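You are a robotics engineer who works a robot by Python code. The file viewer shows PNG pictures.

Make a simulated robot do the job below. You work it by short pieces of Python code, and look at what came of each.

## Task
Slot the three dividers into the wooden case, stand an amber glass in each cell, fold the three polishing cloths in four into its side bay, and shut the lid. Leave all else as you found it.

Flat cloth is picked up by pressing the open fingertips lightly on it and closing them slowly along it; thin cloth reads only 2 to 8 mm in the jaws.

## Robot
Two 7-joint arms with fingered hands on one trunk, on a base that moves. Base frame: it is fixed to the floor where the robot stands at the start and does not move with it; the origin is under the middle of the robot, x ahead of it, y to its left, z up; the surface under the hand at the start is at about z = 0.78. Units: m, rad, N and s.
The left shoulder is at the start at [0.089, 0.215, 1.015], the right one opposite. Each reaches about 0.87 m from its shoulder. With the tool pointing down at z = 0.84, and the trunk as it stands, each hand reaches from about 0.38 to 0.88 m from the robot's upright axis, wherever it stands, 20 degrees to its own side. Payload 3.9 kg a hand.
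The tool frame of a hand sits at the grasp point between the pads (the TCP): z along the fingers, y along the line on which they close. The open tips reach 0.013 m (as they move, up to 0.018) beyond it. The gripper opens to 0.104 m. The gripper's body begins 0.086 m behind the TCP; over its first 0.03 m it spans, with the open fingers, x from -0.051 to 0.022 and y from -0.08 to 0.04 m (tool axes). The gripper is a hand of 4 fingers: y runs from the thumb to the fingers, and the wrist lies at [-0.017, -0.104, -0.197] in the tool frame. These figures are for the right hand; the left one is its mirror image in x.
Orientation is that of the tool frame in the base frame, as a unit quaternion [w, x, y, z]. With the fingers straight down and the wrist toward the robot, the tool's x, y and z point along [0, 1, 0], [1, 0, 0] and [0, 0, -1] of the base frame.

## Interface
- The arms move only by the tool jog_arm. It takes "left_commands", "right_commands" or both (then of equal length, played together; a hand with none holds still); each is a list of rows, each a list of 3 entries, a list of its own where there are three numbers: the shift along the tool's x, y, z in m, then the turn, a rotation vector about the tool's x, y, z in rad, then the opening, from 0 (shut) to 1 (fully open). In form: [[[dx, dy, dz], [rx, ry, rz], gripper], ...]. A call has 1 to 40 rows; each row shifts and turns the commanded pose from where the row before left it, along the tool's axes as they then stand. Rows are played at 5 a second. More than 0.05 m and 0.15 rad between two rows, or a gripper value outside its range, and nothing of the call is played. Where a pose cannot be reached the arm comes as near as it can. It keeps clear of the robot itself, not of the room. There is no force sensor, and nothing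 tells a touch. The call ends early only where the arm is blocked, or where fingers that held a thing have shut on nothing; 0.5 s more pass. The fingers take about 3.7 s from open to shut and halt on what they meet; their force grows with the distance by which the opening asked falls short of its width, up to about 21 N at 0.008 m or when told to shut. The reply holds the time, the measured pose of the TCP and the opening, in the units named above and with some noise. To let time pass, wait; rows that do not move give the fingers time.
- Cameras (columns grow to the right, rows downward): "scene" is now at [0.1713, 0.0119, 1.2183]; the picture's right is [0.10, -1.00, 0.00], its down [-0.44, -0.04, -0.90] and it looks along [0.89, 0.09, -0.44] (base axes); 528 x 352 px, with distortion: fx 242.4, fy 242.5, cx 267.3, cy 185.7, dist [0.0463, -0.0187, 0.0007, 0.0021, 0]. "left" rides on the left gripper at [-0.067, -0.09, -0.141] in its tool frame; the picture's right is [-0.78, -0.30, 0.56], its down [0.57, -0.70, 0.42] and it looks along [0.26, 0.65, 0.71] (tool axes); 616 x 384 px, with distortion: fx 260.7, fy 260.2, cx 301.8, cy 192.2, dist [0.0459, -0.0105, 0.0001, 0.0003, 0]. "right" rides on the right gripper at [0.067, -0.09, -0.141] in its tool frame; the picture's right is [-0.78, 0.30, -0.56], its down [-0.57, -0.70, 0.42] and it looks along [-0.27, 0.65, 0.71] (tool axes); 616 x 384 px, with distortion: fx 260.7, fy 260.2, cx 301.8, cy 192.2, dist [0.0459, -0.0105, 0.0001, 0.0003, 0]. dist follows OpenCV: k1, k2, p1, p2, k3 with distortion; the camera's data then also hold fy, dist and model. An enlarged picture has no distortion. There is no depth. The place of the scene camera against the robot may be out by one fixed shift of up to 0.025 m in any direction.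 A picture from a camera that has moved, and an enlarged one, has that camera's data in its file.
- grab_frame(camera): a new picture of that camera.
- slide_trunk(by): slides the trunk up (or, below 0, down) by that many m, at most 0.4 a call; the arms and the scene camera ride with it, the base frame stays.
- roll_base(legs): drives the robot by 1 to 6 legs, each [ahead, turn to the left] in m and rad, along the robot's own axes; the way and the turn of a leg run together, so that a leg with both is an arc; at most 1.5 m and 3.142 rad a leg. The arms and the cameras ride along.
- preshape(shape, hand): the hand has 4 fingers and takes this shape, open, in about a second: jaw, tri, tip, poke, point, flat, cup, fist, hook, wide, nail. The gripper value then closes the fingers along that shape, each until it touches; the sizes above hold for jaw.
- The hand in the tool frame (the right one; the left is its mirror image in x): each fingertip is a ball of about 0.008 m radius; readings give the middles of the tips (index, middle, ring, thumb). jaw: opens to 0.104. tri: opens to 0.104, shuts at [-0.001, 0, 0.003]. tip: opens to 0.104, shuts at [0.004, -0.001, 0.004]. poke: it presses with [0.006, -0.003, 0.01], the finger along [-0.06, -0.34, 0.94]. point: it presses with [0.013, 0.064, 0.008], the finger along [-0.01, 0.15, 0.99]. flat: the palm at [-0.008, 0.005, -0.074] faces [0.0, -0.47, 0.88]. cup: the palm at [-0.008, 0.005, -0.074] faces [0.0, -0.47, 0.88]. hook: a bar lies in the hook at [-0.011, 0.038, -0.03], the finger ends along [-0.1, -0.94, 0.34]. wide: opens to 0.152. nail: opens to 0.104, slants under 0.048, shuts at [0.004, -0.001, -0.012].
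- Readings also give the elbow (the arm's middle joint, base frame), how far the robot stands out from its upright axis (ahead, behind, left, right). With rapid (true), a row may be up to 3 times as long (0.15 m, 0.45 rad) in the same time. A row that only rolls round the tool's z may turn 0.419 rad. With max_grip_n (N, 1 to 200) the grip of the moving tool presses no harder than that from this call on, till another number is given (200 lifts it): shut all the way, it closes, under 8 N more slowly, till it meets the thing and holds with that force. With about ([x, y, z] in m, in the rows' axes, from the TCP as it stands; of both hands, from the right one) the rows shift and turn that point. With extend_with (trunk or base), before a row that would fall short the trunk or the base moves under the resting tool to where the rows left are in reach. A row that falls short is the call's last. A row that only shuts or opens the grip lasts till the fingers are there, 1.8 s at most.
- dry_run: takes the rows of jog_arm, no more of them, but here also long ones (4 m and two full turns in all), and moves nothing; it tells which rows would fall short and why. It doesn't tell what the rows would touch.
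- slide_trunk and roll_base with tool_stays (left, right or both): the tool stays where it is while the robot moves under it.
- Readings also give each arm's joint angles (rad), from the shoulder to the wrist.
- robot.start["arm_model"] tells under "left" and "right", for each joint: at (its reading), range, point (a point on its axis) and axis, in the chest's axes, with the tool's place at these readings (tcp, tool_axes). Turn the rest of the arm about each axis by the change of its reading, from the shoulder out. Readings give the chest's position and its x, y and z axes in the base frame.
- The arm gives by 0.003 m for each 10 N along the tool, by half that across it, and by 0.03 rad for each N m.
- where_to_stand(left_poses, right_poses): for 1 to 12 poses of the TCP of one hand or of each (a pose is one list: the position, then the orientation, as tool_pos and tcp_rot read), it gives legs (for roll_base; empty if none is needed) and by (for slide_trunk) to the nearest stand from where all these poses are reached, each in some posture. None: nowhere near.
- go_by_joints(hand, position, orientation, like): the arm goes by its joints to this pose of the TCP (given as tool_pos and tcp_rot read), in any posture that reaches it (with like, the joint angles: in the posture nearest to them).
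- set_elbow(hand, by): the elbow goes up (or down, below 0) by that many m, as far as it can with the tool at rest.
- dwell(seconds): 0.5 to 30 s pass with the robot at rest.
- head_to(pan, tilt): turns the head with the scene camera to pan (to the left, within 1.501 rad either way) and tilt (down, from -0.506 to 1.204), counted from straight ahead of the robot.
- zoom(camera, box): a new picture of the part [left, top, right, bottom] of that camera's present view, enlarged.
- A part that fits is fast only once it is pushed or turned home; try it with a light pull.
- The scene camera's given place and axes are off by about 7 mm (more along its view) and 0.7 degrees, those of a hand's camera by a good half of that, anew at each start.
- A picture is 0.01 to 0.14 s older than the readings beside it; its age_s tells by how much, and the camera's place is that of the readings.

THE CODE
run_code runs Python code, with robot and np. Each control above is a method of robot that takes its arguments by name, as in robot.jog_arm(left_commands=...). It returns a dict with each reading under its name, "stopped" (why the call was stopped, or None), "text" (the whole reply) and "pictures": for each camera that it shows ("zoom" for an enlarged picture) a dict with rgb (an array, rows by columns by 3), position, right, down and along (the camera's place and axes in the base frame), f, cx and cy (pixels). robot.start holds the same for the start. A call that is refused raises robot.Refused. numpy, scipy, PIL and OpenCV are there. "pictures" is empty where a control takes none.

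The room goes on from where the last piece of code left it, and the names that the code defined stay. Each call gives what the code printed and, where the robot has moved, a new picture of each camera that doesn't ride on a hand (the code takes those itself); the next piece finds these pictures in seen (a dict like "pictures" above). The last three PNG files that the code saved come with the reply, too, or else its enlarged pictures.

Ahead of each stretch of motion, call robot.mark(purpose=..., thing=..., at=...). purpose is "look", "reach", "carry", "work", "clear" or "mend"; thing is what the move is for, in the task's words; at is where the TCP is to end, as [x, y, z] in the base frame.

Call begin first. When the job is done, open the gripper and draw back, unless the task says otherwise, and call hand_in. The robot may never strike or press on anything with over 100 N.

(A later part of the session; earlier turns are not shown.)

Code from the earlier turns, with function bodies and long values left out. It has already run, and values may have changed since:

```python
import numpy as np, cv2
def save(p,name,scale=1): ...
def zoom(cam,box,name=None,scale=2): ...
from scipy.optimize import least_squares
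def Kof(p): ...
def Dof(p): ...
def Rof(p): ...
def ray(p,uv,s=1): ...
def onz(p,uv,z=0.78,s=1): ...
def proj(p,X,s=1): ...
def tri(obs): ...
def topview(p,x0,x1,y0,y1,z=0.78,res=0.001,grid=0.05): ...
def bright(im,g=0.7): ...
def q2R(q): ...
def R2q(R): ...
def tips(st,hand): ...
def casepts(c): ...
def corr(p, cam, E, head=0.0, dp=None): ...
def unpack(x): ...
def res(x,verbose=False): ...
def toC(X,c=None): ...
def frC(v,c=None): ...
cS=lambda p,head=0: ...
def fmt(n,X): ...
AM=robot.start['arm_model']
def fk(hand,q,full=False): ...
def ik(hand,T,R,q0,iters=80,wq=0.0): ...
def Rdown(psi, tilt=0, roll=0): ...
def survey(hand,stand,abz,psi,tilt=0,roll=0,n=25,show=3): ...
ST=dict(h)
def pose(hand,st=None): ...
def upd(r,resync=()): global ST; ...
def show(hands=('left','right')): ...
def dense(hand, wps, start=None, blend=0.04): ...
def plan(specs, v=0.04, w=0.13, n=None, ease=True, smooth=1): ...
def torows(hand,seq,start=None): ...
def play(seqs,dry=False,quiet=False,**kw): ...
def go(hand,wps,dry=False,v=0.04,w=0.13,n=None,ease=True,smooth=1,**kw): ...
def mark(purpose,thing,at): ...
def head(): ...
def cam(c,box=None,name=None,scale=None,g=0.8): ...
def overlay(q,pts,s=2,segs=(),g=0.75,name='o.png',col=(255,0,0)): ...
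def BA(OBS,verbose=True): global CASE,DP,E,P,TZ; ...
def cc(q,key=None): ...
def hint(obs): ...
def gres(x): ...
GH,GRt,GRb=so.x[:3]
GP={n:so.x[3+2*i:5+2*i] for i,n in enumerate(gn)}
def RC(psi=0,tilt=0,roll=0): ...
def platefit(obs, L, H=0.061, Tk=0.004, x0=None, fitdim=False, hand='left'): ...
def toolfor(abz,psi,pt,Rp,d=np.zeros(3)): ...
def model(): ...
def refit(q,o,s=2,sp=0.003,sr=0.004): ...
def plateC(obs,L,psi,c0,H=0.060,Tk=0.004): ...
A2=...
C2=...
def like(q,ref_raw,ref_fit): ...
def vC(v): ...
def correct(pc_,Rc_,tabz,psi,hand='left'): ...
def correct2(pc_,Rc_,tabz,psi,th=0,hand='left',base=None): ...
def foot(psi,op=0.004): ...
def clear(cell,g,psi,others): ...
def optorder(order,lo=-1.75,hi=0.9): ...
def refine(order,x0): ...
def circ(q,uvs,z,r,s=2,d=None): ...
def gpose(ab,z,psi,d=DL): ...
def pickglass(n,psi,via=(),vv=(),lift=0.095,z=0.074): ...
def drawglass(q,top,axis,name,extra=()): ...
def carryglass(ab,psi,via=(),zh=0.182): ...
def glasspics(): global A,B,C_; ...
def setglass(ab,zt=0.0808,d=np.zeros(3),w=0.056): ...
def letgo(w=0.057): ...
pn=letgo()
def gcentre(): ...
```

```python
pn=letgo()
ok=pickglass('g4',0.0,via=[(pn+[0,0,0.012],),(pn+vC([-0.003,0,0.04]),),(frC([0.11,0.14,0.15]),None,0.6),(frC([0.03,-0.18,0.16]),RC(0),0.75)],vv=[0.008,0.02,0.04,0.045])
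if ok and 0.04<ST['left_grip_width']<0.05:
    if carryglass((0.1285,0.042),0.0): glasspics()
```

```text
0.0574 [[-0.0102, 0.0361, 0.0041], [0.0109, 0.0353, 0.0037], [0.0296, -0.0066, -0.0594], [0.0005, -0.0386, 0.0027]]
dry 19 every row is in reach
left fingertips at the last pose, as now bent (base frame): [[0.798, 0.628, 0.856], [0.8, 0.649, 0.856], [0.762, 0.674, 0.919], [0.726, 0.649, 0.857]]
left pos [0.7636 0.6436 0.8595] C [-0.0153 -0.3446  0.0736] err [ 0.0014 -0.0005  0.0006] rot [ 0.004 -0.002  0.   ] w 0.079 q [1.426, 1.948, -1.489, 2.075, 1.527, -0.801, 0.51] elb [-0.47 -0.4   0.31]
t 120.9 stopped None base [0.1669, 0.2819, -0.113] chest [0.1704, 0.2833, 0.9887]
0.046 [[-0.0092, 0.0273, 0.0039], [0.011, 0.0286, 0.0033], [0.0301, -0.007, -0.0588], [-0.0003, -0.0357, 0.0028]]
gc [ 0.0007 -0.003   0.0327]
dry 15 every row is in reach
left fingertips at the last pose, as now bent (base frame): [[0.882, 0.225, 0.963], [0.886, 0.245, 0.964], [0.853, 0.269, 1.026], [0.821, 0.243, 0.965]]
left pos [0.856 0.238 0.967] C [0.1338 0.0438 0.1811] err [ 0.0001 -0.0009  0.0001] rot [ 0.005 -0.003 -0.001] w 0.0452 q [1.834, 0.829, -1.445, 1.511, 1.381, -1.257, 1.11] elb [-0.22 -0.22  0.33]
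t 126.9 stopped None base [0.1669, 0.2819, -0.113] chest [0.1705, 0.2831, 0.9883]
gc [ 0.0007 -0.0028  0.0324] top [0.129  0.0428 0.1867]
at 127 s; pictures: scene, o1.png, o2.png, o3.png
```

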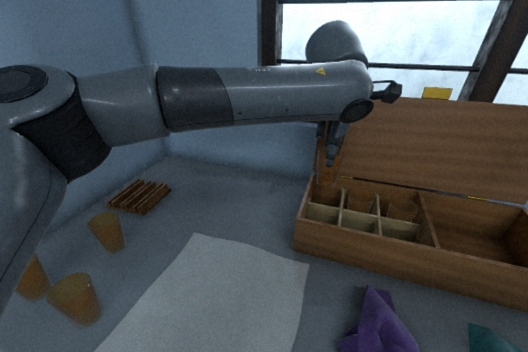

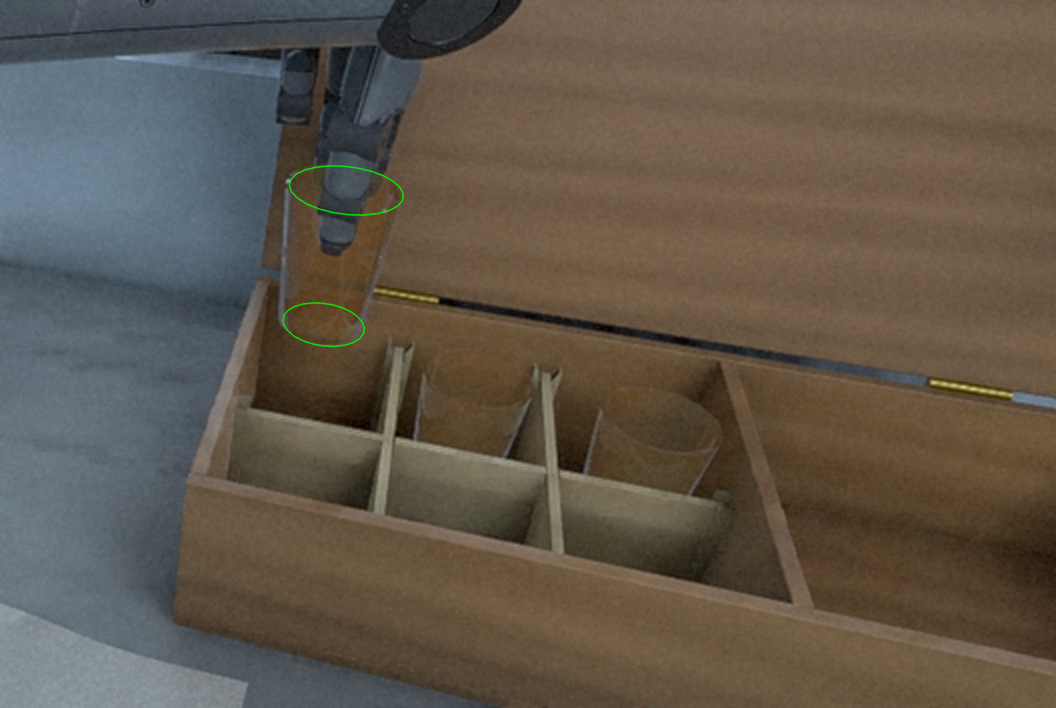

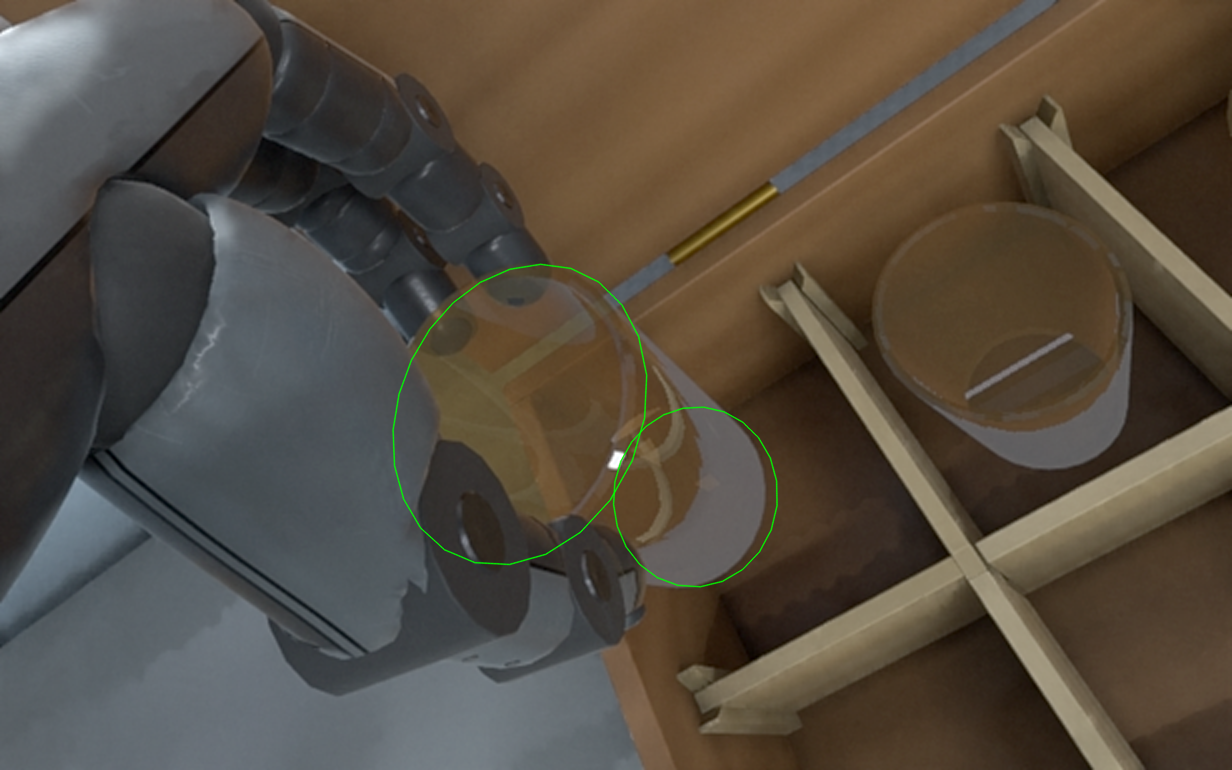

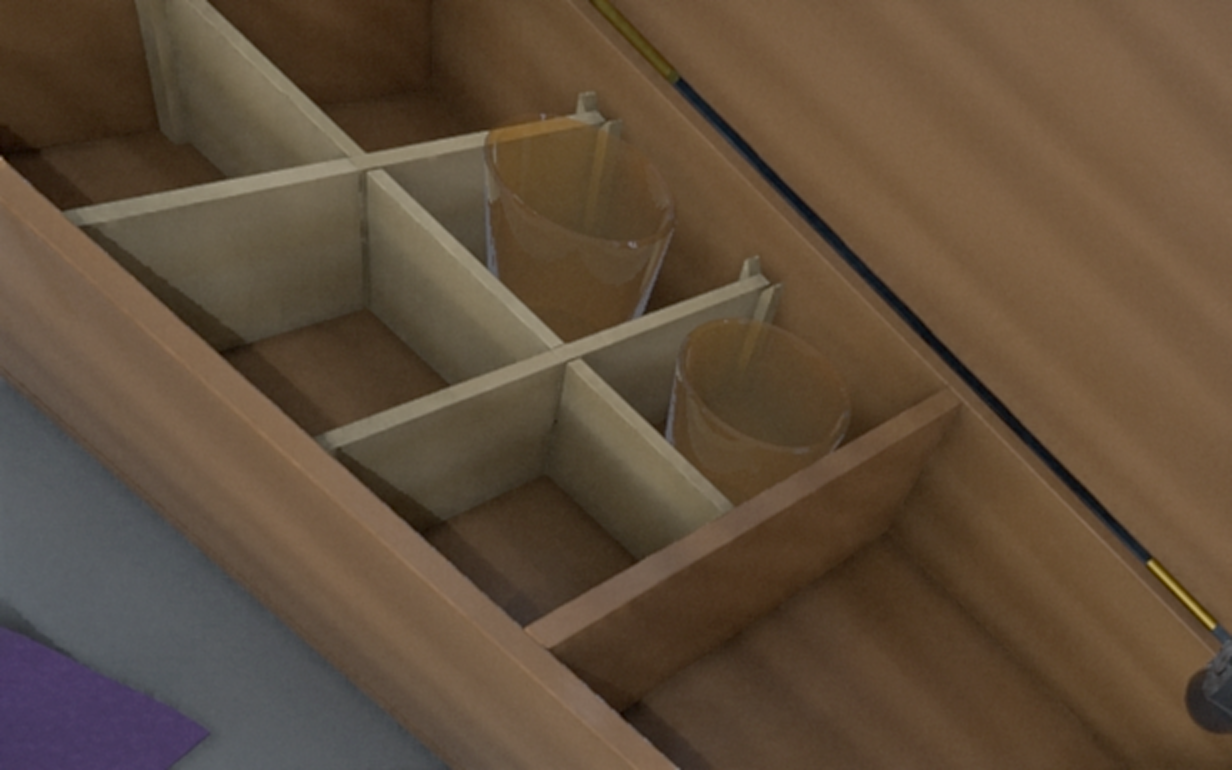

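```python
setglass((0.1285,0.043))
pn=letgo()
C_=cam('right',[0,0,300,200],name='r.png')
def trace(hand,wps,cz=None,step=0.03):
    q=np.array(ST[hand+'_joint angles']);ch=np.array(ST['chest position'],float);Rc=np.array(ST['chest axes']).T
    if cz: ch[2]=cz
    sq=plan({hand:wps},v=step)[hand];rg=np.array(AM[hand]['range']);worst=0;minb=9;mm=9
    for P_,R_,g in sq:
        q,e=ik(hand,Rc.T@(P_-ch),Rc.T@R_,q);pts=toC(fk(hand,q,True)[2]@Rc.T+ch);worst=max(worst,e);minb=min(minb,pts[:,1].min());mm=min(mm,np.minimum(q-rg[:,0],rg[:,1]-q).min())
    print('err %.4f minb %.3f margin %.2f'%(worst,minb,mm),np.round(q,2),'elb',np.round(pts[3],2),'wr',np.round(pts[5],2))
for n in('g3','g2','g1'):
  for cz in (0.988,1.1,1.2):
    for psi in(-1.0,-0.4,0.3):
        print(n,cz,psi,end=' ');trace('left',[(frC([0.05,-0.1,0.16]),),(frC([*GP[n],0.15]),RC(psi)),(frC([*GP[n],0.074]),)],cz)
```

```text
left pos [0.8553 0.2371 0.867 ] C [0.1333 0.0448 0.0811] err [-0.0002 -0.0008  0.0009] rot [ 0.004 -0.005 -0.001] w 0.0448 q [1.703, 0.826, -1.536, 1.611, 1.215, -1.127, 1.253] elb [-0.21 -0.23  0.29]
t 128.8 stopped None base [0.1669, 0.2819, -0.113] chest [0.1704, 0.2831, 0.9878]
[[-0.0092, 0.0273, 0.0039], [0.0109, 0.0286, 0.0043], [0.0298, -0.004, -0.0636], [0.0002, -0.0356, 0.0024]]
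0.0581 [[-0.0099, 0.0356, 0.0042], [0.0107, 0.0388, 0.0042], [0.0304, -0.0071, -0.0549], [0.0, -0.0383, 0.0033]]
g3 0.988 -1.0 err 0.0002 minb -0.477 margin 0.38 [ 1.57  2.04 -1.59  1.79  2.44 -1.2  -1.11] elb [-0.5  -0.4   0.31] wr [-0.16 -0.48  0.27]
g3 0.988 -0.4 err 0.0001 minb -0.436 margin 0.31 [ 1.61  2.24 -1.65  2.1   2.05 -0.88 -0.36] elb [-0.55 -0.39  0.3 ] wr [-0.2  -0.44  0.27]
g3 0.988 0.3 err 0.0001 minb -0.399 margin 0.15 [ 1.55  2.3  -1.66  2.36  1.33 -0.88  0.8 ] elb [-0.57 -0.38  0.3 ] wr [-0.22 -0.36  0.27]
g3 1.1 -1.0 err 0.0002 minb -0.476 margin 0.30 [ 1.5   1.94 -1.81  1.78  2.49 -0.96 -1.3 ] elb [-0.47 -0.4   0.41] wr [-0.16 -0.48  0.27]
g3 1.1 -0.4 err 0.0002 minb -0.436 margin 0.23 [ 1.51  2.13 -1.87  2.1   1.98 -0.57 -0.42] elb [-0.52 -0.4   0.41] wr [-0.2  -0.44  0.27]
g3 1.1 0.3 err 0.0001 minb -0.402 margin 0.13 [ 1.37  2.18 -1.91  2.32  0.85 -0.59  1.13] elb [-0.54 -0.39  0.42] wr [-0.22 -0.36  0.27]
g3 1.2 -1.0 err 0.0002 minb -0.476 margin 0.19 [ 1.38  1.75 -1.95  1.64  2.67 -0.77 -1.55] elb [-0.42 -0.4   0.49] wr [-0.16 -0.48  0.27]
g3 1.2 -0.4 err 0.0002 minb -0.436 margin 0.28 [ 1.42  1.92 -2.05  1.99  2.04 -0.28 -0.54] elb [-0.47 -0.41  0.5 ] wr [-0.2  -0.44  0.27]
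g3 1.2 0.3 err 0.0002 minb -0.411 margin 0.21 [ 1.21  1.95 -2.07  2.11  0.24 -0.41  1.72] elb [-0.48 -0.41  0.5 ] wr [-0.22 -0.36  0.27]
g2 0.988 -1.0 err 0.0130 minb -0.398 margin 0.03 [ 1.51  2.54 -1.48  2.38  2.47 -1.16 -1.04] elb [-0.63 -0.35  0.31] wr [-0.28 -0.39  0.27]
g2 0.988 -0.4 err 0.0621 minb -0.398 margin 0.03 [ 1.28  2.54 -1.32  2.48  2.33 -0.77 -0.46] elb [-0.62 -0.34  0.34] wr [-0.28 -0.36  0.26]
g2 0.988 0.3 err 0.1288 minb -0.398 margin 0.03 [ 1.6   2.54 -1.64  2.48  1.36 -0.97  0.76] elb [-0.63 -0.35  0.29] wr [-0.28 -0.37  0.29]
g2 1.1 -1.0 err 0.0116 minb -0.401 margin 0.03 [ 1.58  2.47 -1.91  2.4   2.22 -0.92 -1.13] elb [-0.62 -0.36  0.4 ] wr [-0.29 -0.4   0.27]
g2 1.1 -0.4 err 0.1031 minb -0.401 margin 0.03 [ 0.57  2.54 -1.11  2.48  2.83 -0.26 -1.06] elb [-0.56 -0.32  0.52] wr [-0.32 -0.37  0.27]
g2 1.1 0.3 err 0.1812 minb -0.402 margin 0.03 [ 0.34  2.54 -1.32  2.48 -0.66 -0.19  2.79] elb [-0.53 -0.32  0.53] wr [-0.34 -0.3   0.25]
g2 1.2 -1.0 err 0.0002 minb -0.405 margin 0.04 [ 1.57  2.24 -2.22  2.28  2.2  -0.62 -1.29] elb [-0.56 -0.39  0.5 ] wr [-0.29 -0.4   0.27]
g2 1.2 -0.4 err 0.1146 minb -0.405 margin 0.03 [ 1.17  2.29 -2.26  2.43  0.41 -0.01  0.7 ] elb [-0.57 -0.38  0.53] wr [-0.34 -0.36  0.27]
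g2 1.2 0.3 err 0.1887 minb -0.405 margin 0.03 [ 0.03  2.26 -1.22  2.45 -0.55 -0.53  2.56] elb [-0.49 -0.37  0.58] wr [-0.35 -0.28  0.27]
g1 0.988 -1.0 err 0.0002 minb -0.523 margin 0.13 [ 1.75  2.44 -1.74  1.94  2.37 -1.41 -1.23] elb [-0.6  -0.37  0.27] wr [-0.28 -0.52  0.27]
g1 0.988 -0.4 err 0.0445 minb -0.472 margin 0.03 [ 1.26  2.54 -1.45  2.17  2.45 -0.92 -0.82] elb [-0.62 -0.34  0.34] wr [-0.31 -0.47  0.26]
g1 0.988 0.3 err 0.1196 minb -0.398 margin 0.03 [ 1.32  2.54 -1.54  2.48  1.69 -0.72  0.33] elb [-0.62 -0.34  0.33] wr [-0.28 -0.38  0.25]
g1 1.1 -1.0 err 0.0002 minb -0.523 margin 0.15 [ 1.69  2.35 -2.02  1.93  2.36 -1.14 -1.43] elb [-0.58 -0.38  0.39] wr [-0.28 -0.52  0.27]
g1 1.1 -0.4 err 0.0168 minb -0.482 margin 0.03 [ 1.24  2.47 -1.73  2.17  2.39 -0.64 -0.96] elb [-0.61 -0.35  0.44] wr [-0.33 -0.48  0.27]
g1 1.1 0.3 err 0.0652 minb -0.414 margin 0.03 [ 0.93  2.54 -1.79  2.46  0.85 -0.2   0.99] elb [-0.61 -0.33  0.48] wr [-0.34 -0.41  0.26]
g1 1.2 -1.0 err 0.0002 minb -0.523 margin 0.19 [ 1.7   2.13 -2.34  1.79  2.54 -0.89 -1.7 ] elb [-0.53 -0.4   0.49] wr [-0.28 -0.52  0.27]
g1 1.2 -0.4 err 0.0002 minb -0.482 margin 0.10 [ 1.58  2.33 -2.26  2.07  2.22 -0.47 -1.01] elb [-0.58 -0.38  0.49] wr [-0.33 -0.48  0.27]
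g1 1.2 0.3 err 0.0006 minb -0.421 margin 0.03 [ 1.54  2.43 -2.54  2.23  0.25 -0.26  1.27] elb [-0.61 -0.37  0.49] wr [-0.35 -0.41  0.27]
at 131 s; pictures: scene, r.png
```

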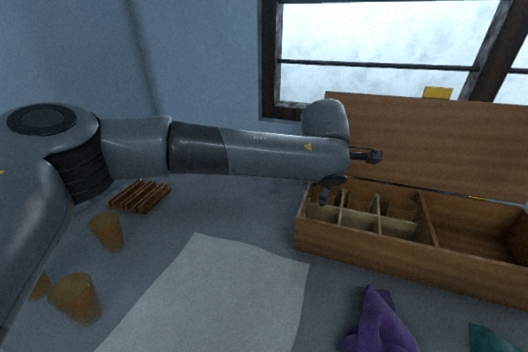

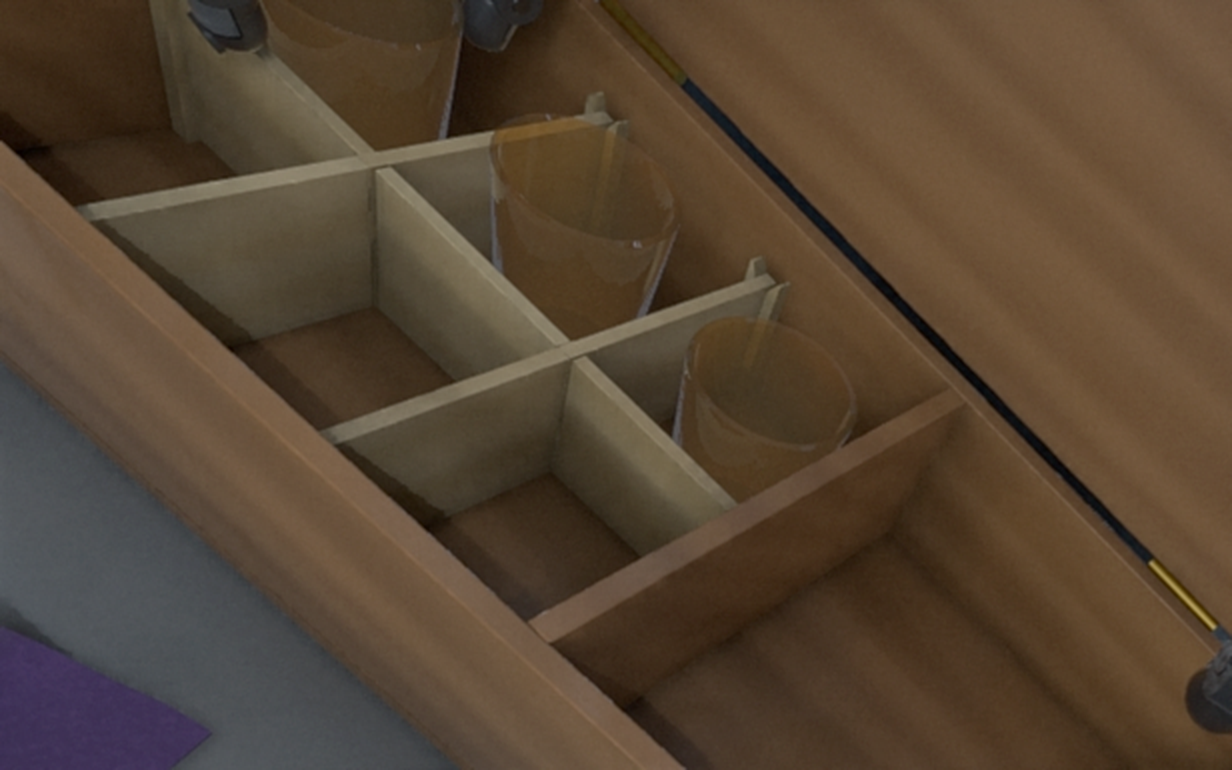

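```python
ok=pickglass('g3',-0.5,via=[(pn+vC([-0.002,0,0.012]),),(pn+vC([-0.004,0,0.04]),),(frC([0.09,-0.03,0.15]),None,0.6),(frC([-0.05,-0.26,0.16]),RC(-0.35),0.75)],vv=[0.008,0.02,0.04,0.045])
A=cam('scene',[280,150,470,280],name='z1.png');C_=like(cam('right',[0,0,300,200],name='r.png'),None,C2)
for psi in(-1.3,-1.5,-1.7):
    print(psi,end=' ');trace('left',[(frC([0.05,-0.1,0.16]),),(frC([*GP['g2'],0.15]),RC(psi)),(frC([*GP['g2'],0.074]),)])
```

```text
dry 17 every row is in reach
left fingertips at the last pose, as now bent (base frame): [[0.697, 0.663, 0.855], [0.712, 0.678, 0.855], [0.687, 0.721, 0.914], [0.644, 0.715, 0.856]]
left pos [0.6748 0.693  0.8592] C [-0.1103 -0.3808  0.0733] err [0.0013 0.0005 0.0003] rot [ 0.003 -0.001  0.005] w 0.0771 q [1.607, 2.197, -1.639, 2.039, 2.143, -0.925, -0.513] elb [-0.54 -0.39  0.3 ]
t 134.7 stopped None base [0.1669, 0.2819, -0.113] chest [0.1702, 0.2833, 0.9886]
0.0467 [[-0.0103, 0.0308, 0.0041], [0.0116, 0.0301, 0.0024], [0.0295, -0.0075, -0.0581], [0.0001, -0.033, 0.0032]]
-1.3 err 0.0001 minb -0.429 margin 0.11 [ 1.68  2.45 -1.61  2.29  2.46 -1.36 -1.22] elb [-0.61 -0.37  0.29] wr [-0.26 -0.4   0.27]
-1.5 err 0.0001 minb -0.429 margin 0.19 [ 1.65  2.37 -1.59  2.24  2.5  -1.45 -1.39] elb [-0.59 -0.38  0.29] wr [-0.24 -0.4   0.27]
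-1.7 err 0.0002 minb -0.429 margin 0.25 [ 1.61  2.29 -1.56  2.19  2.53 -1.53 -1.54] elb [-0.57 -0.38  0.3 ] wr [-0.22 -0.4   0.27]
at 137 s; pictures: scene, z1.png, r.png
```

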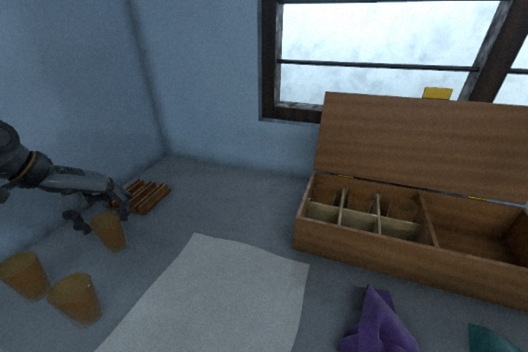

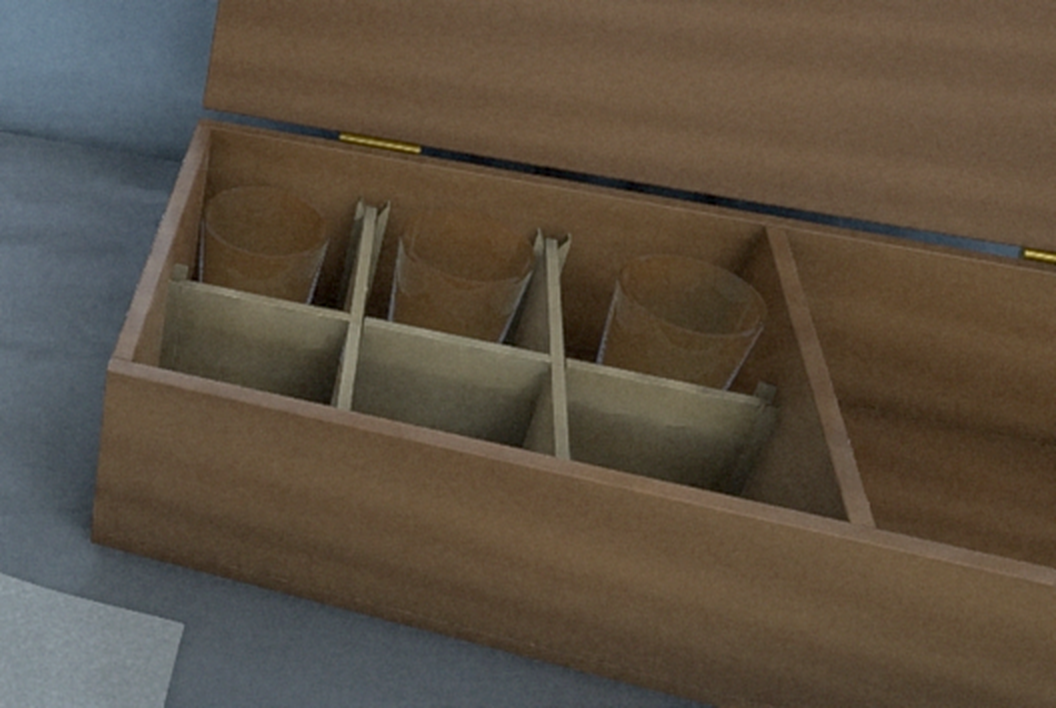

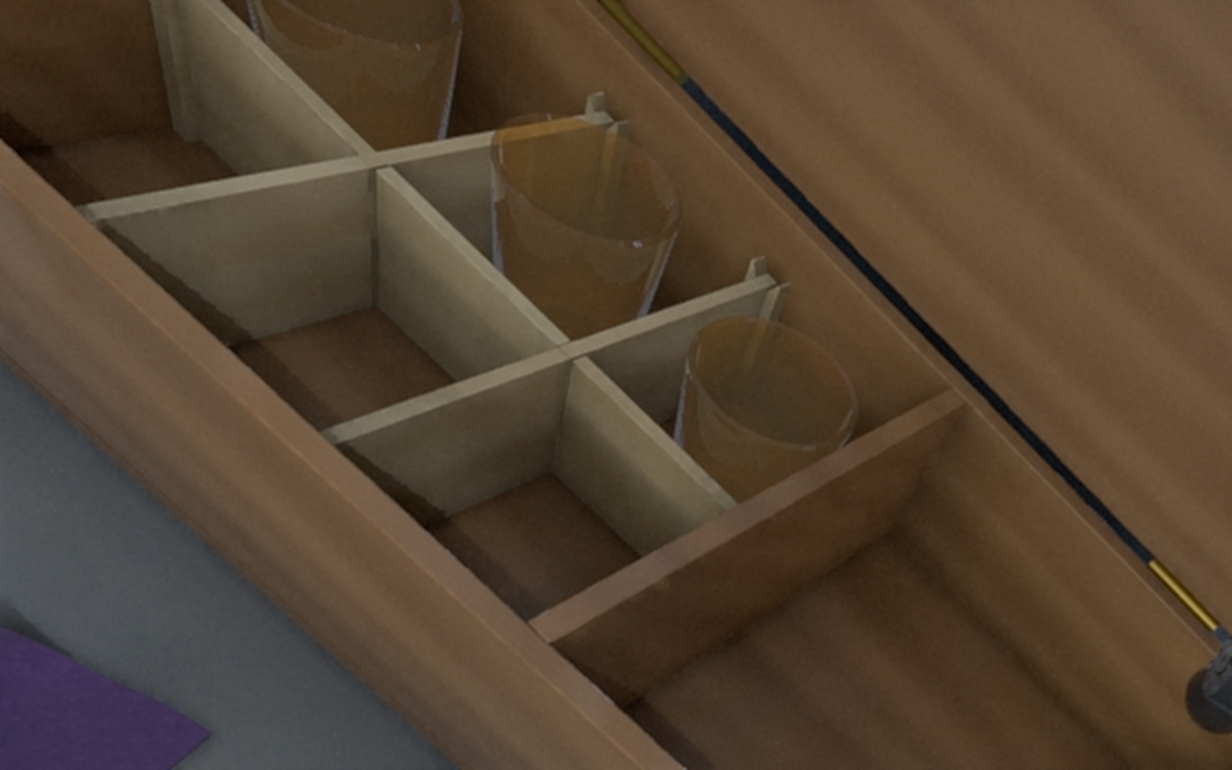

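```python
def casefit(obs):
    M=model()
    def mv(x,X):
        c=toC(np.array(X));R2=np.array([[np.cos(x[2]),np.sin(x[2])],[-np.sin(x[2]),np.cos(x[2])]]);c[...,:2]=c[...,:2]@R2.T+x[:2];return frC(c)
    def rs(x):
        return np.concatenate([(proj(q,mv(x,[M[n] for n in o]),s)-np.array(list(o.values()))).ravel() for q,s,o in obs])
    so=least_squares(rs,np.zeros(3),x_scale=0.01,loss='soft_l1',f_scale=2);print('case shift',so.x,np.round(so.fun,1));return so.x
def cs(ab,x=None):
    x=CSH if x is None else x
    R2=np.array([[np.cos(x[2]),np.sin(x[2])],[-np.sin(x[2]),np.cos(x[2])]]);return R2@np.array(ab)+x[:2]
A=like(A,A,A2)
CSH=casefit([(A,2,dict(FLT=(108,367),FLB=(91,541),BLT=(200,119),PFL=(851,523),PFR=(876,527),PBL=(765,226),h1a=(340,136),h1b=(421,150),h2a=(1024,253),lidBL=(203,106))),
 (C_,2,dict(PFL=(530,623),PFR=(553,642),PBL=(951,388),PBR=(966,402),h1b=(685,79),h2a=(1153,562),h2b=(1220,629)))])
far=[circ(A,u,0.0855,GRt)[0] for u in([(203,212),(329,228),(260,186),(270,257)],[(401,236),(536,252),(470,282)],[(616,280),(766,308),(680,254),(700,335)])];print(far,cs((0.052,0.127)))
if carryglass(cs((0.052,0.127)),-1.1): glasspics()
```

```text
case shift [ 0.004  -0.0006 -0.0091] [ 0.8  1.6  1.8 -0.8  0.7 -0.9  0.1 -3.8  1.4 -2.   0.6 -2.8  1.7 -0.8 -0.5 -0.2  0.2 -2.3  1.2  0.5 -1.6 -1.  -1.5  1.3  1.1 -0.4  0.8  0.7 -3.2 -0.1 -1.1
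  0.2 -3.1 -0.7]
[array([0.1309, 0.0417]), array([0.1404, 0.1268]), array([0.1344, 0.2135])] [0.0548 0.1269]
gc [ 0.0007 -0.0004  0.0326]
dry 18 every row is in reach
left fingertips at the last pose, as now bent (base frame): [[0.767, 0.133, 0.963], [0.787, 0.141, 0.964], [0.793, 0.182, 1.026], [0.757, 0.197, 0.964]]
left pos [0.7674 0.1649 0.9668] C [0.0565 0.1287 0.1809] err [-0.0001 -0.001  -0.0001] rot [-0.002 -0.002  0.005] w 0.0464 q [1.847, 0.841, -1.363, 1.527, 1.99, -1.014, -0.056] elb [-0.22 -0.22  0.34]
t 140.9 stopped None base [0.1669, 0.2819, -0.113] chest [0.1702, 0.2831, 0.9879]
gc [ 0.0007 -0.0004  0.0326] top [0.0549 0.1278 0.1864]
at 141 s; pictures: scene, o1.png, o2.png, o3.png
```

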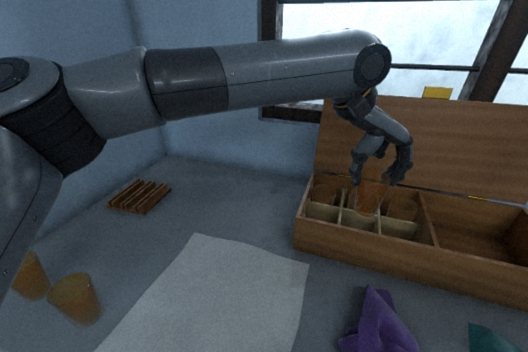

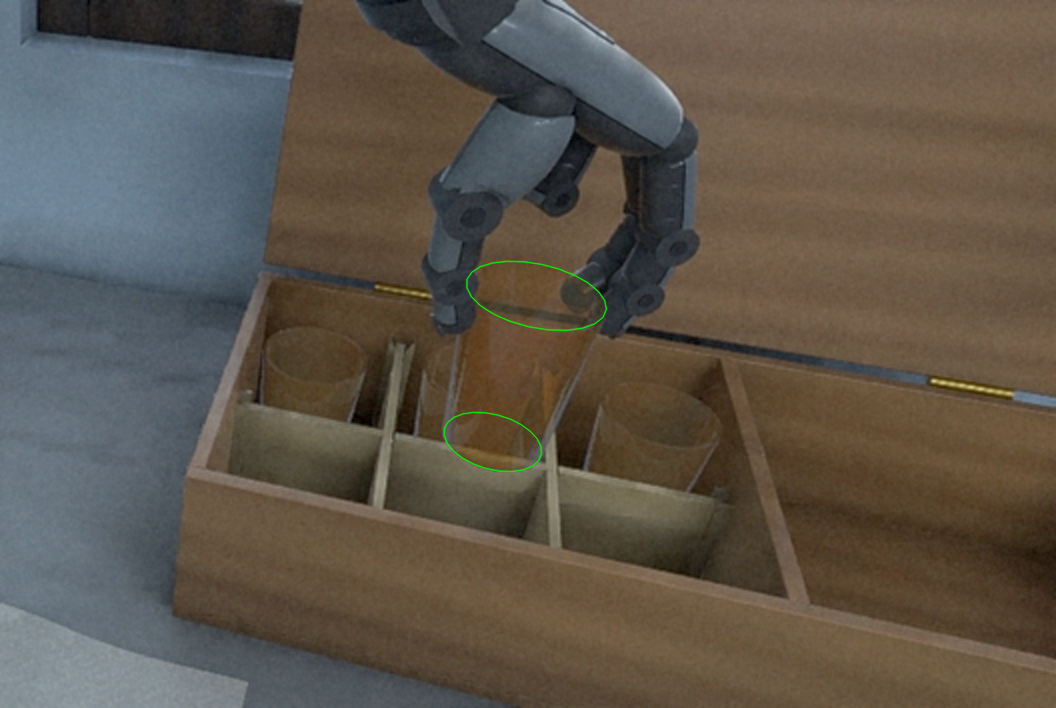

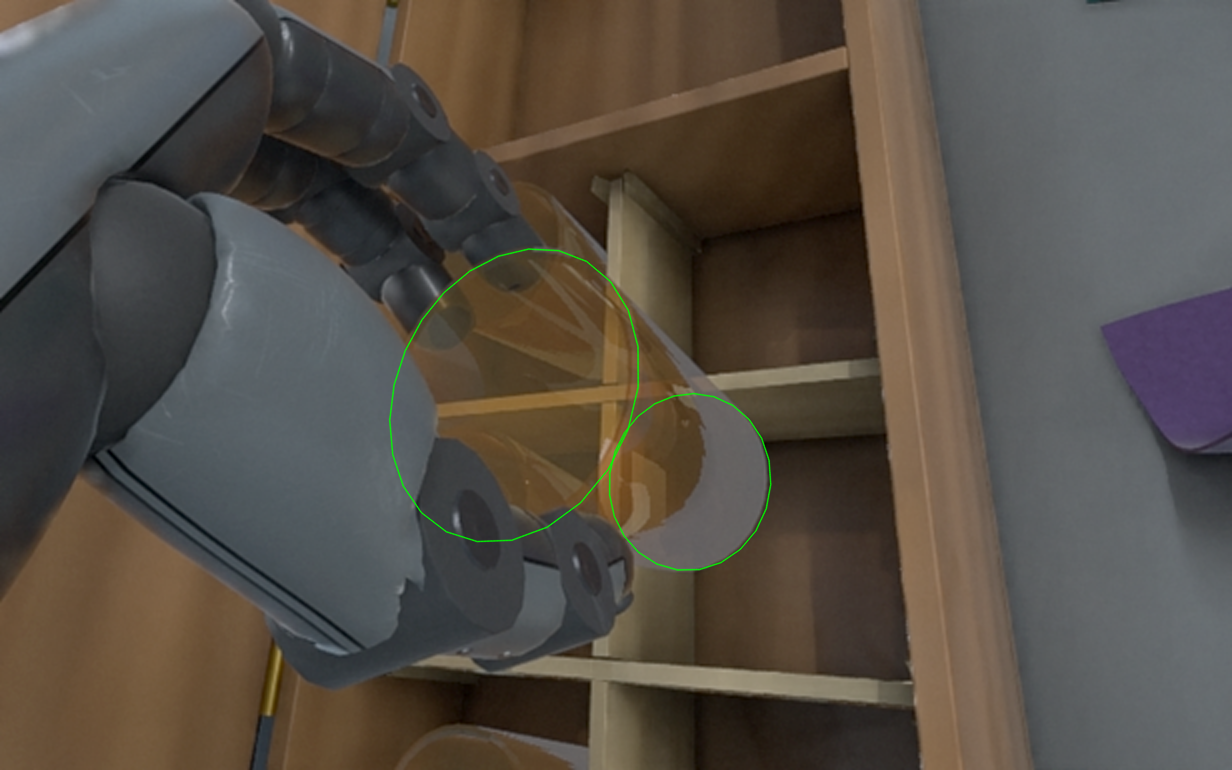

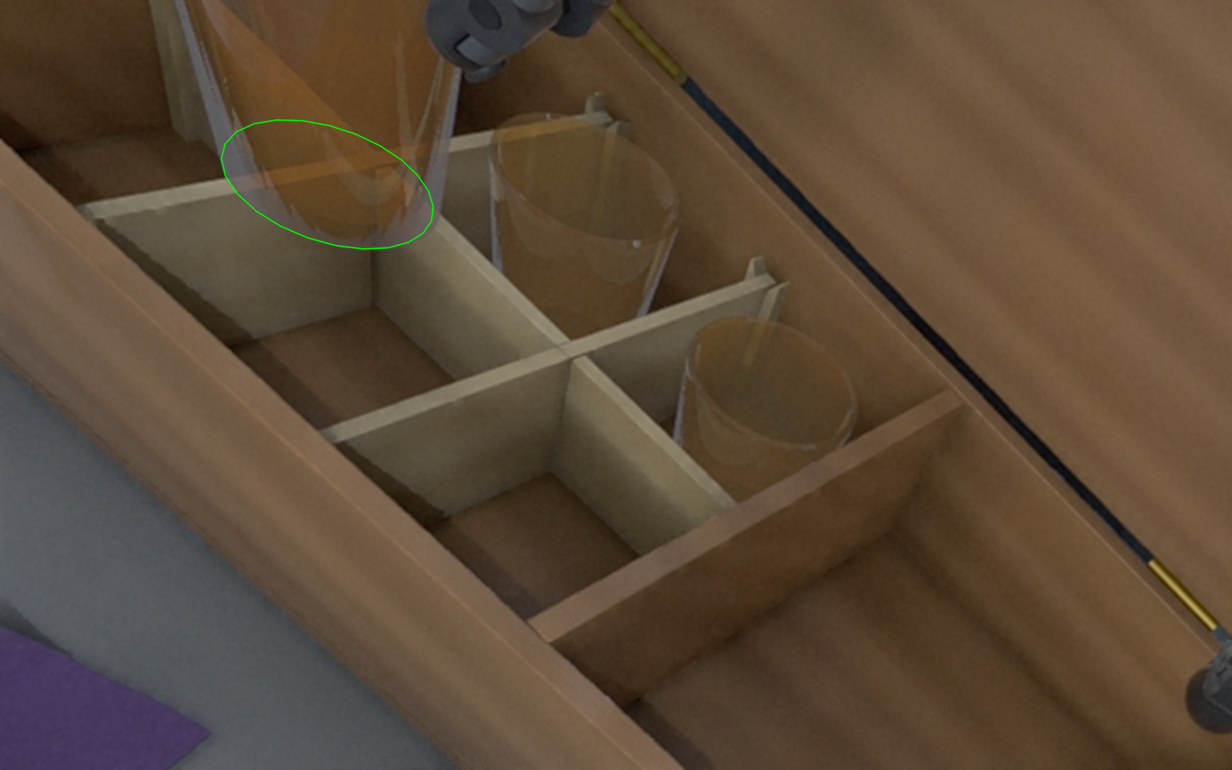

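```python
setglass(cs((0.050,0.1265)))
pn=letgo(0.055)
ok=pickglass('g2',-1.5,via=[(pn+vC([0,0,0.012]),),(pn+vC([0,0,0.04]),),(frC([0.02,0.05,0.15]),None,0.6),(frC([-0.17,-0.23,0.16]),RC(-1.45),0.75)],vv=[0.008,0.02,0.04,0.045])
if ok and 0.04<ST['left_grip_width']<0.05:
    A=cam('scene',[280,150,470,280],name='z1.png')
    if carryglass(cs((0.058,0.2005)),0.66,via=[(frC([-0.10,-0.20,0.195]),)]): glasspics()
```

```text
left pos [0.7649 0.1666 0.8673] C [0.0538 0.1274 0.0814] err [-0.0007 -0.0001  0.0012] rot [-0.002 -0.     0.003] w 0.0464 q [1.744, 0.848, -1.489, 1.656, 1.866, -0.808, -0.005] elb [-0.21 -0.24  0.31]
t 142.9 stopped None base [0.1669, 0.2819, -0.113] chest [0.1704, 0.2831, 0.9887]
[[-0.0103, 0.0308, 0.0041], [0.0116, 0.0301, 0.0024], [0.0293, -0.0041, -0.0639], [0.0001, -0.033, 0.0032]]
0.0543 [[-0.0098, 0.0353, 0.0034], [0.0106, 0.0352, 0.0041], [0.0298, -0.0068, -0.0545], [-0.0003, -0.0367, 0.0031]]
dry 18 every row is in reach
left fingertips at the last pose, as now bent (base frame): [[0.518, 0.598, 0.855], [0.539, 0.597, 0.855], [0.561, 0.637, 0.914], [0.534, 0.668, 0.856]]
left pos [0.5295 0.6327 0.8592] C [-0.2455 -0.3005  0.0733] err [0.0002 0.0008 0.0003] rot [-0.004 -0.002  0.   ] w 0.0771 q [1.506, 2.354, -1.48, 2.22, 2.555, -1.417, -1.431] elb [-0.58 -0.37  0.31]
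t 148.9 stopped None base [0.1669, 0.2819, -0.113] chest [0.1703, 0.283, 0.9886]
0.0456 [[-0.0104, 0.0309, 0.0034], [0.0111, 0.0294, 0.0041], [0.0298, -0.006, -0.0593], [-0.0001, -0.0334, 0.0031]]
gc [ 0.0007 -0.0008  0.0326]
dry 21 every row is in reach
left fingertips at the last pose, as now bent (base frame): [[0.794, 0.098, 0.963], [0.782, 0.116, 0.963], [0.742, 0.115, 1.028], [0.734, 0.076, 0.965]]
left pos [0.7634 0.0919 0.9675] C [0.0629 0.2015 0.1816] err [-0.0004 -0.0008  0.0006] rot [ 0.002 -0.004  0.005] w 0.0452 q [1.988, 0.255, -1.41, 1.161, 1.379, -1.772, 1.864] elb [-0.21 -0.05  0.33]
t 156.1 stopped None base [0.1669, 0.2819, -0.113] chest [0.1705, 0.2829, 0.9886]
gc [ 0.0007 -0.0003  0.0321] top [0.0603 0.2009 0.1871]
at 156 s; pictures: scene, o1.png, o2.png, o3.png
```

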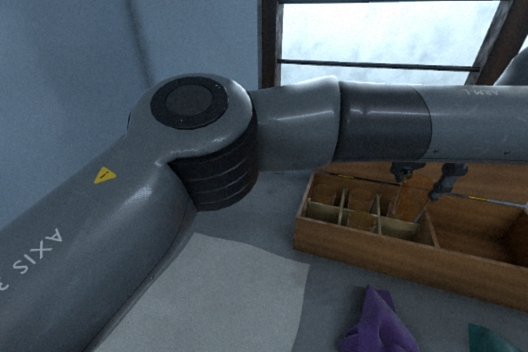

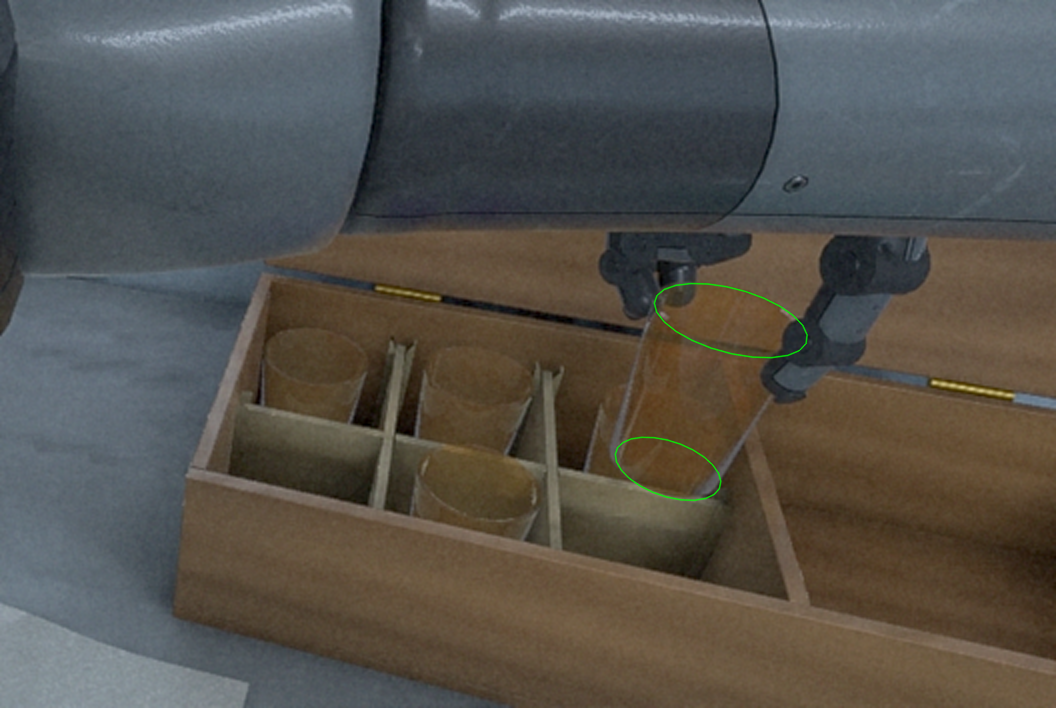

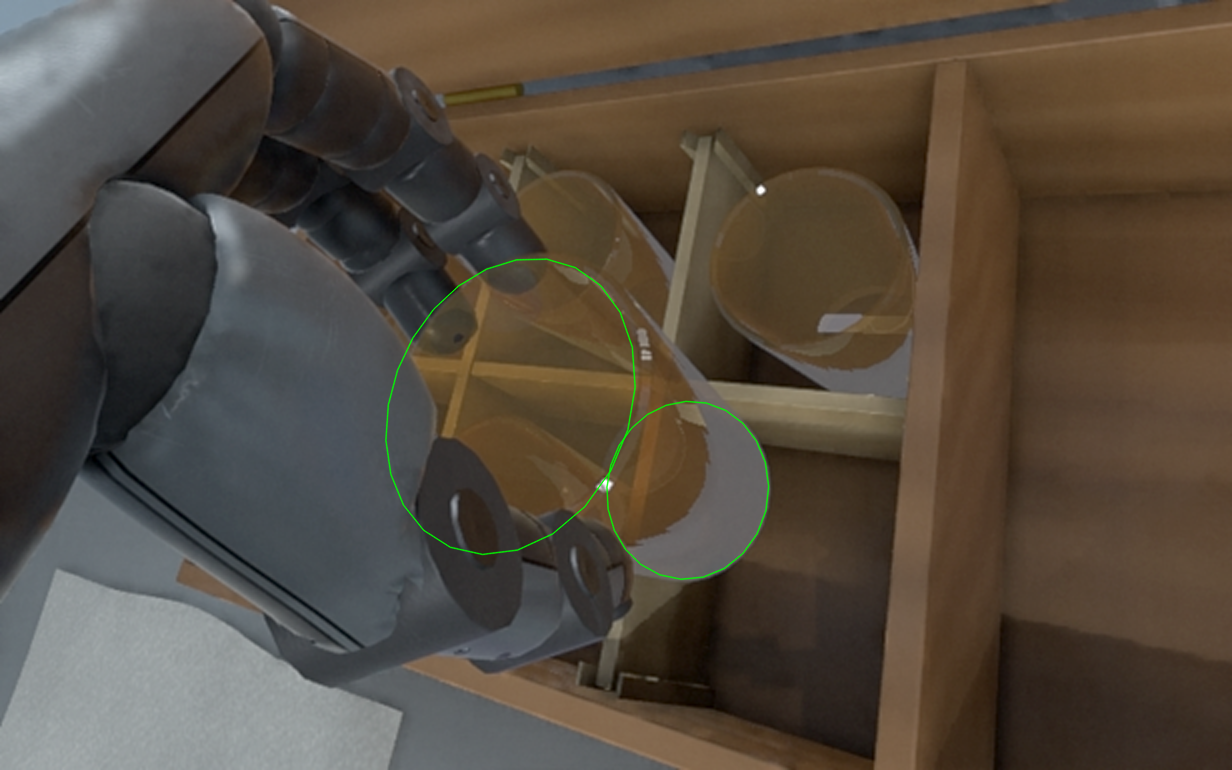

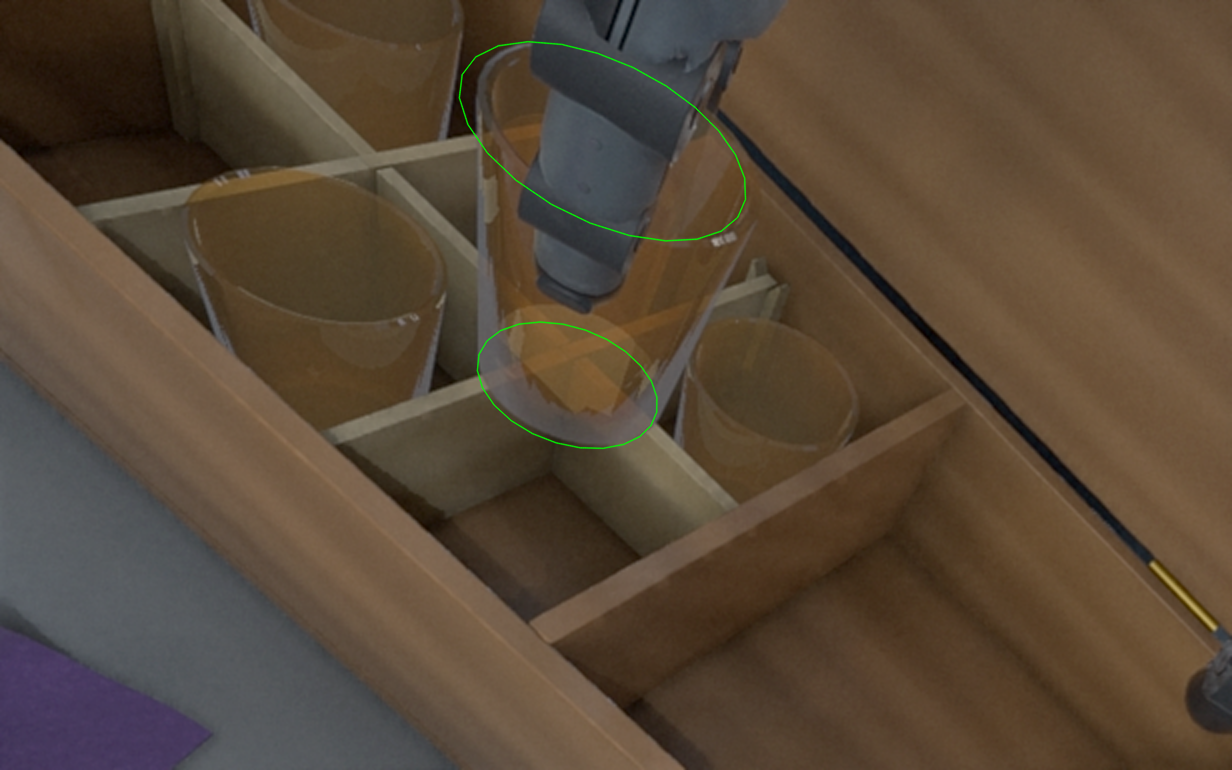

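```python
setglass(cs((0.057,0.2005)),d=[-0.0015,0,0])
pn=letgo(0.055)
go('left',[(pn+vC([0,0,0.012]),),(pn+vC([0,0,0.04]),),(frC([0.04,0.10,0.16]),RC(0.35),0.7)],v=[0.008,0.02,0.04],quiet=True)
C_=cam('right',[0,0,300,200],name='r.png')
mark('reach','amber glass',frC([*GP['g1'],0.074]))
upd(robot.roll_base(legs=[[-0.125,0]]),('left','right'));show()
print(toC([*ST['robot x, y, heading'][:2],0]))
for psi in(-0.68,-0.4,0):
    print(psi,end=' ');trace('left',[(frC([-0.15,-0.25,0.16]),),(frC([*GP['g1'],0.15]),RC(psi)),(frC([*GP['g1'],0.074]),)])
A=cam('scene',name='s.png',scale=2.5)
```

```text
left pos [0.7597 0.0926 0.8675] C [0.0592 0.2014 0.0816] err [-0.0012 -0.0002  0.0014] rot [-0.    -0.004  0.004] w 0.0452 q [1.854, 0.257, -1.508, 1.302, 1.306, -1.674, 2.016] elb [-0.19 -0.07  0.29]
t 157.8 stopped None base [0.1669, 0.2819, -0.113] chest [0.1704, 0.2829, 0.9887]
[[-0.0104, 0.0309, 0.0034], [0.0111, 0.0294, 0.0041], [0.0299, -0.0053, -0.0643], [0.0005, -0.0324, 0.0028]]
0.0562 [[-0.0096, 0.0361, 0.0047], [0.0114, 0.0349, 0.004], [0.0302, -0.0064, -0.0553], [-0.0005, -0.0372, 0.0029]]
left pos [0.6311 0.2107 0.9456] C [-0.0849  0.1028  0.1597] err [0. 0. 0.] rot [0. 0. 0.] w 0.0737 q [1.864, 0.757, -1.414, 1.789, 1.311, -1.588, 1.731] elb [-0.34 -0.2   0.34]
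right pos [ 0.5389 -0.0814  1.0052] C [-0.1346  0.405   0.2193] err [0. 0. 0.] rot [0. 0. 0.] w 0.1037 q [1.285, 1.803, -0.887, 1.719, -1.318, 1.246, -2.986] elb [-0.52  0.59  0.31]
t 163.3 stopped None base [0.049, 0.2957, -0.11] chest [0.0466, 0.2972, 0.9882]
[-0.6732  0.1014 -0.7859]
-0.68 err 0.0002 minb -0.505 margin 0.25 [ 1.65  2.12 -1.69  1.78  2.33 -1.09 -0.89] elb [-0.64 -0.39  0.3 ] wr [-0.31 -0.5   0.27]
-0.4 err 0.0002 minb -0.482 margin 0.25 [ 1.63  2.21 -1.68  1.94  2.14 -0.94 -0.53] elb [-0.67 -0.39  0.3 ] wr [-0.33 -0.48  0.27]
0 err 0.0002 minb -0.443 margin 0.25 [ 1.56  2.29 -1.66  2.14  1.75 -0.8   0.11] elb [-0.69 -0.38  0.3 ] wr [-0.35 -0.44  0.27]
at 163 s; pictures: scene, r.png, s.png
```

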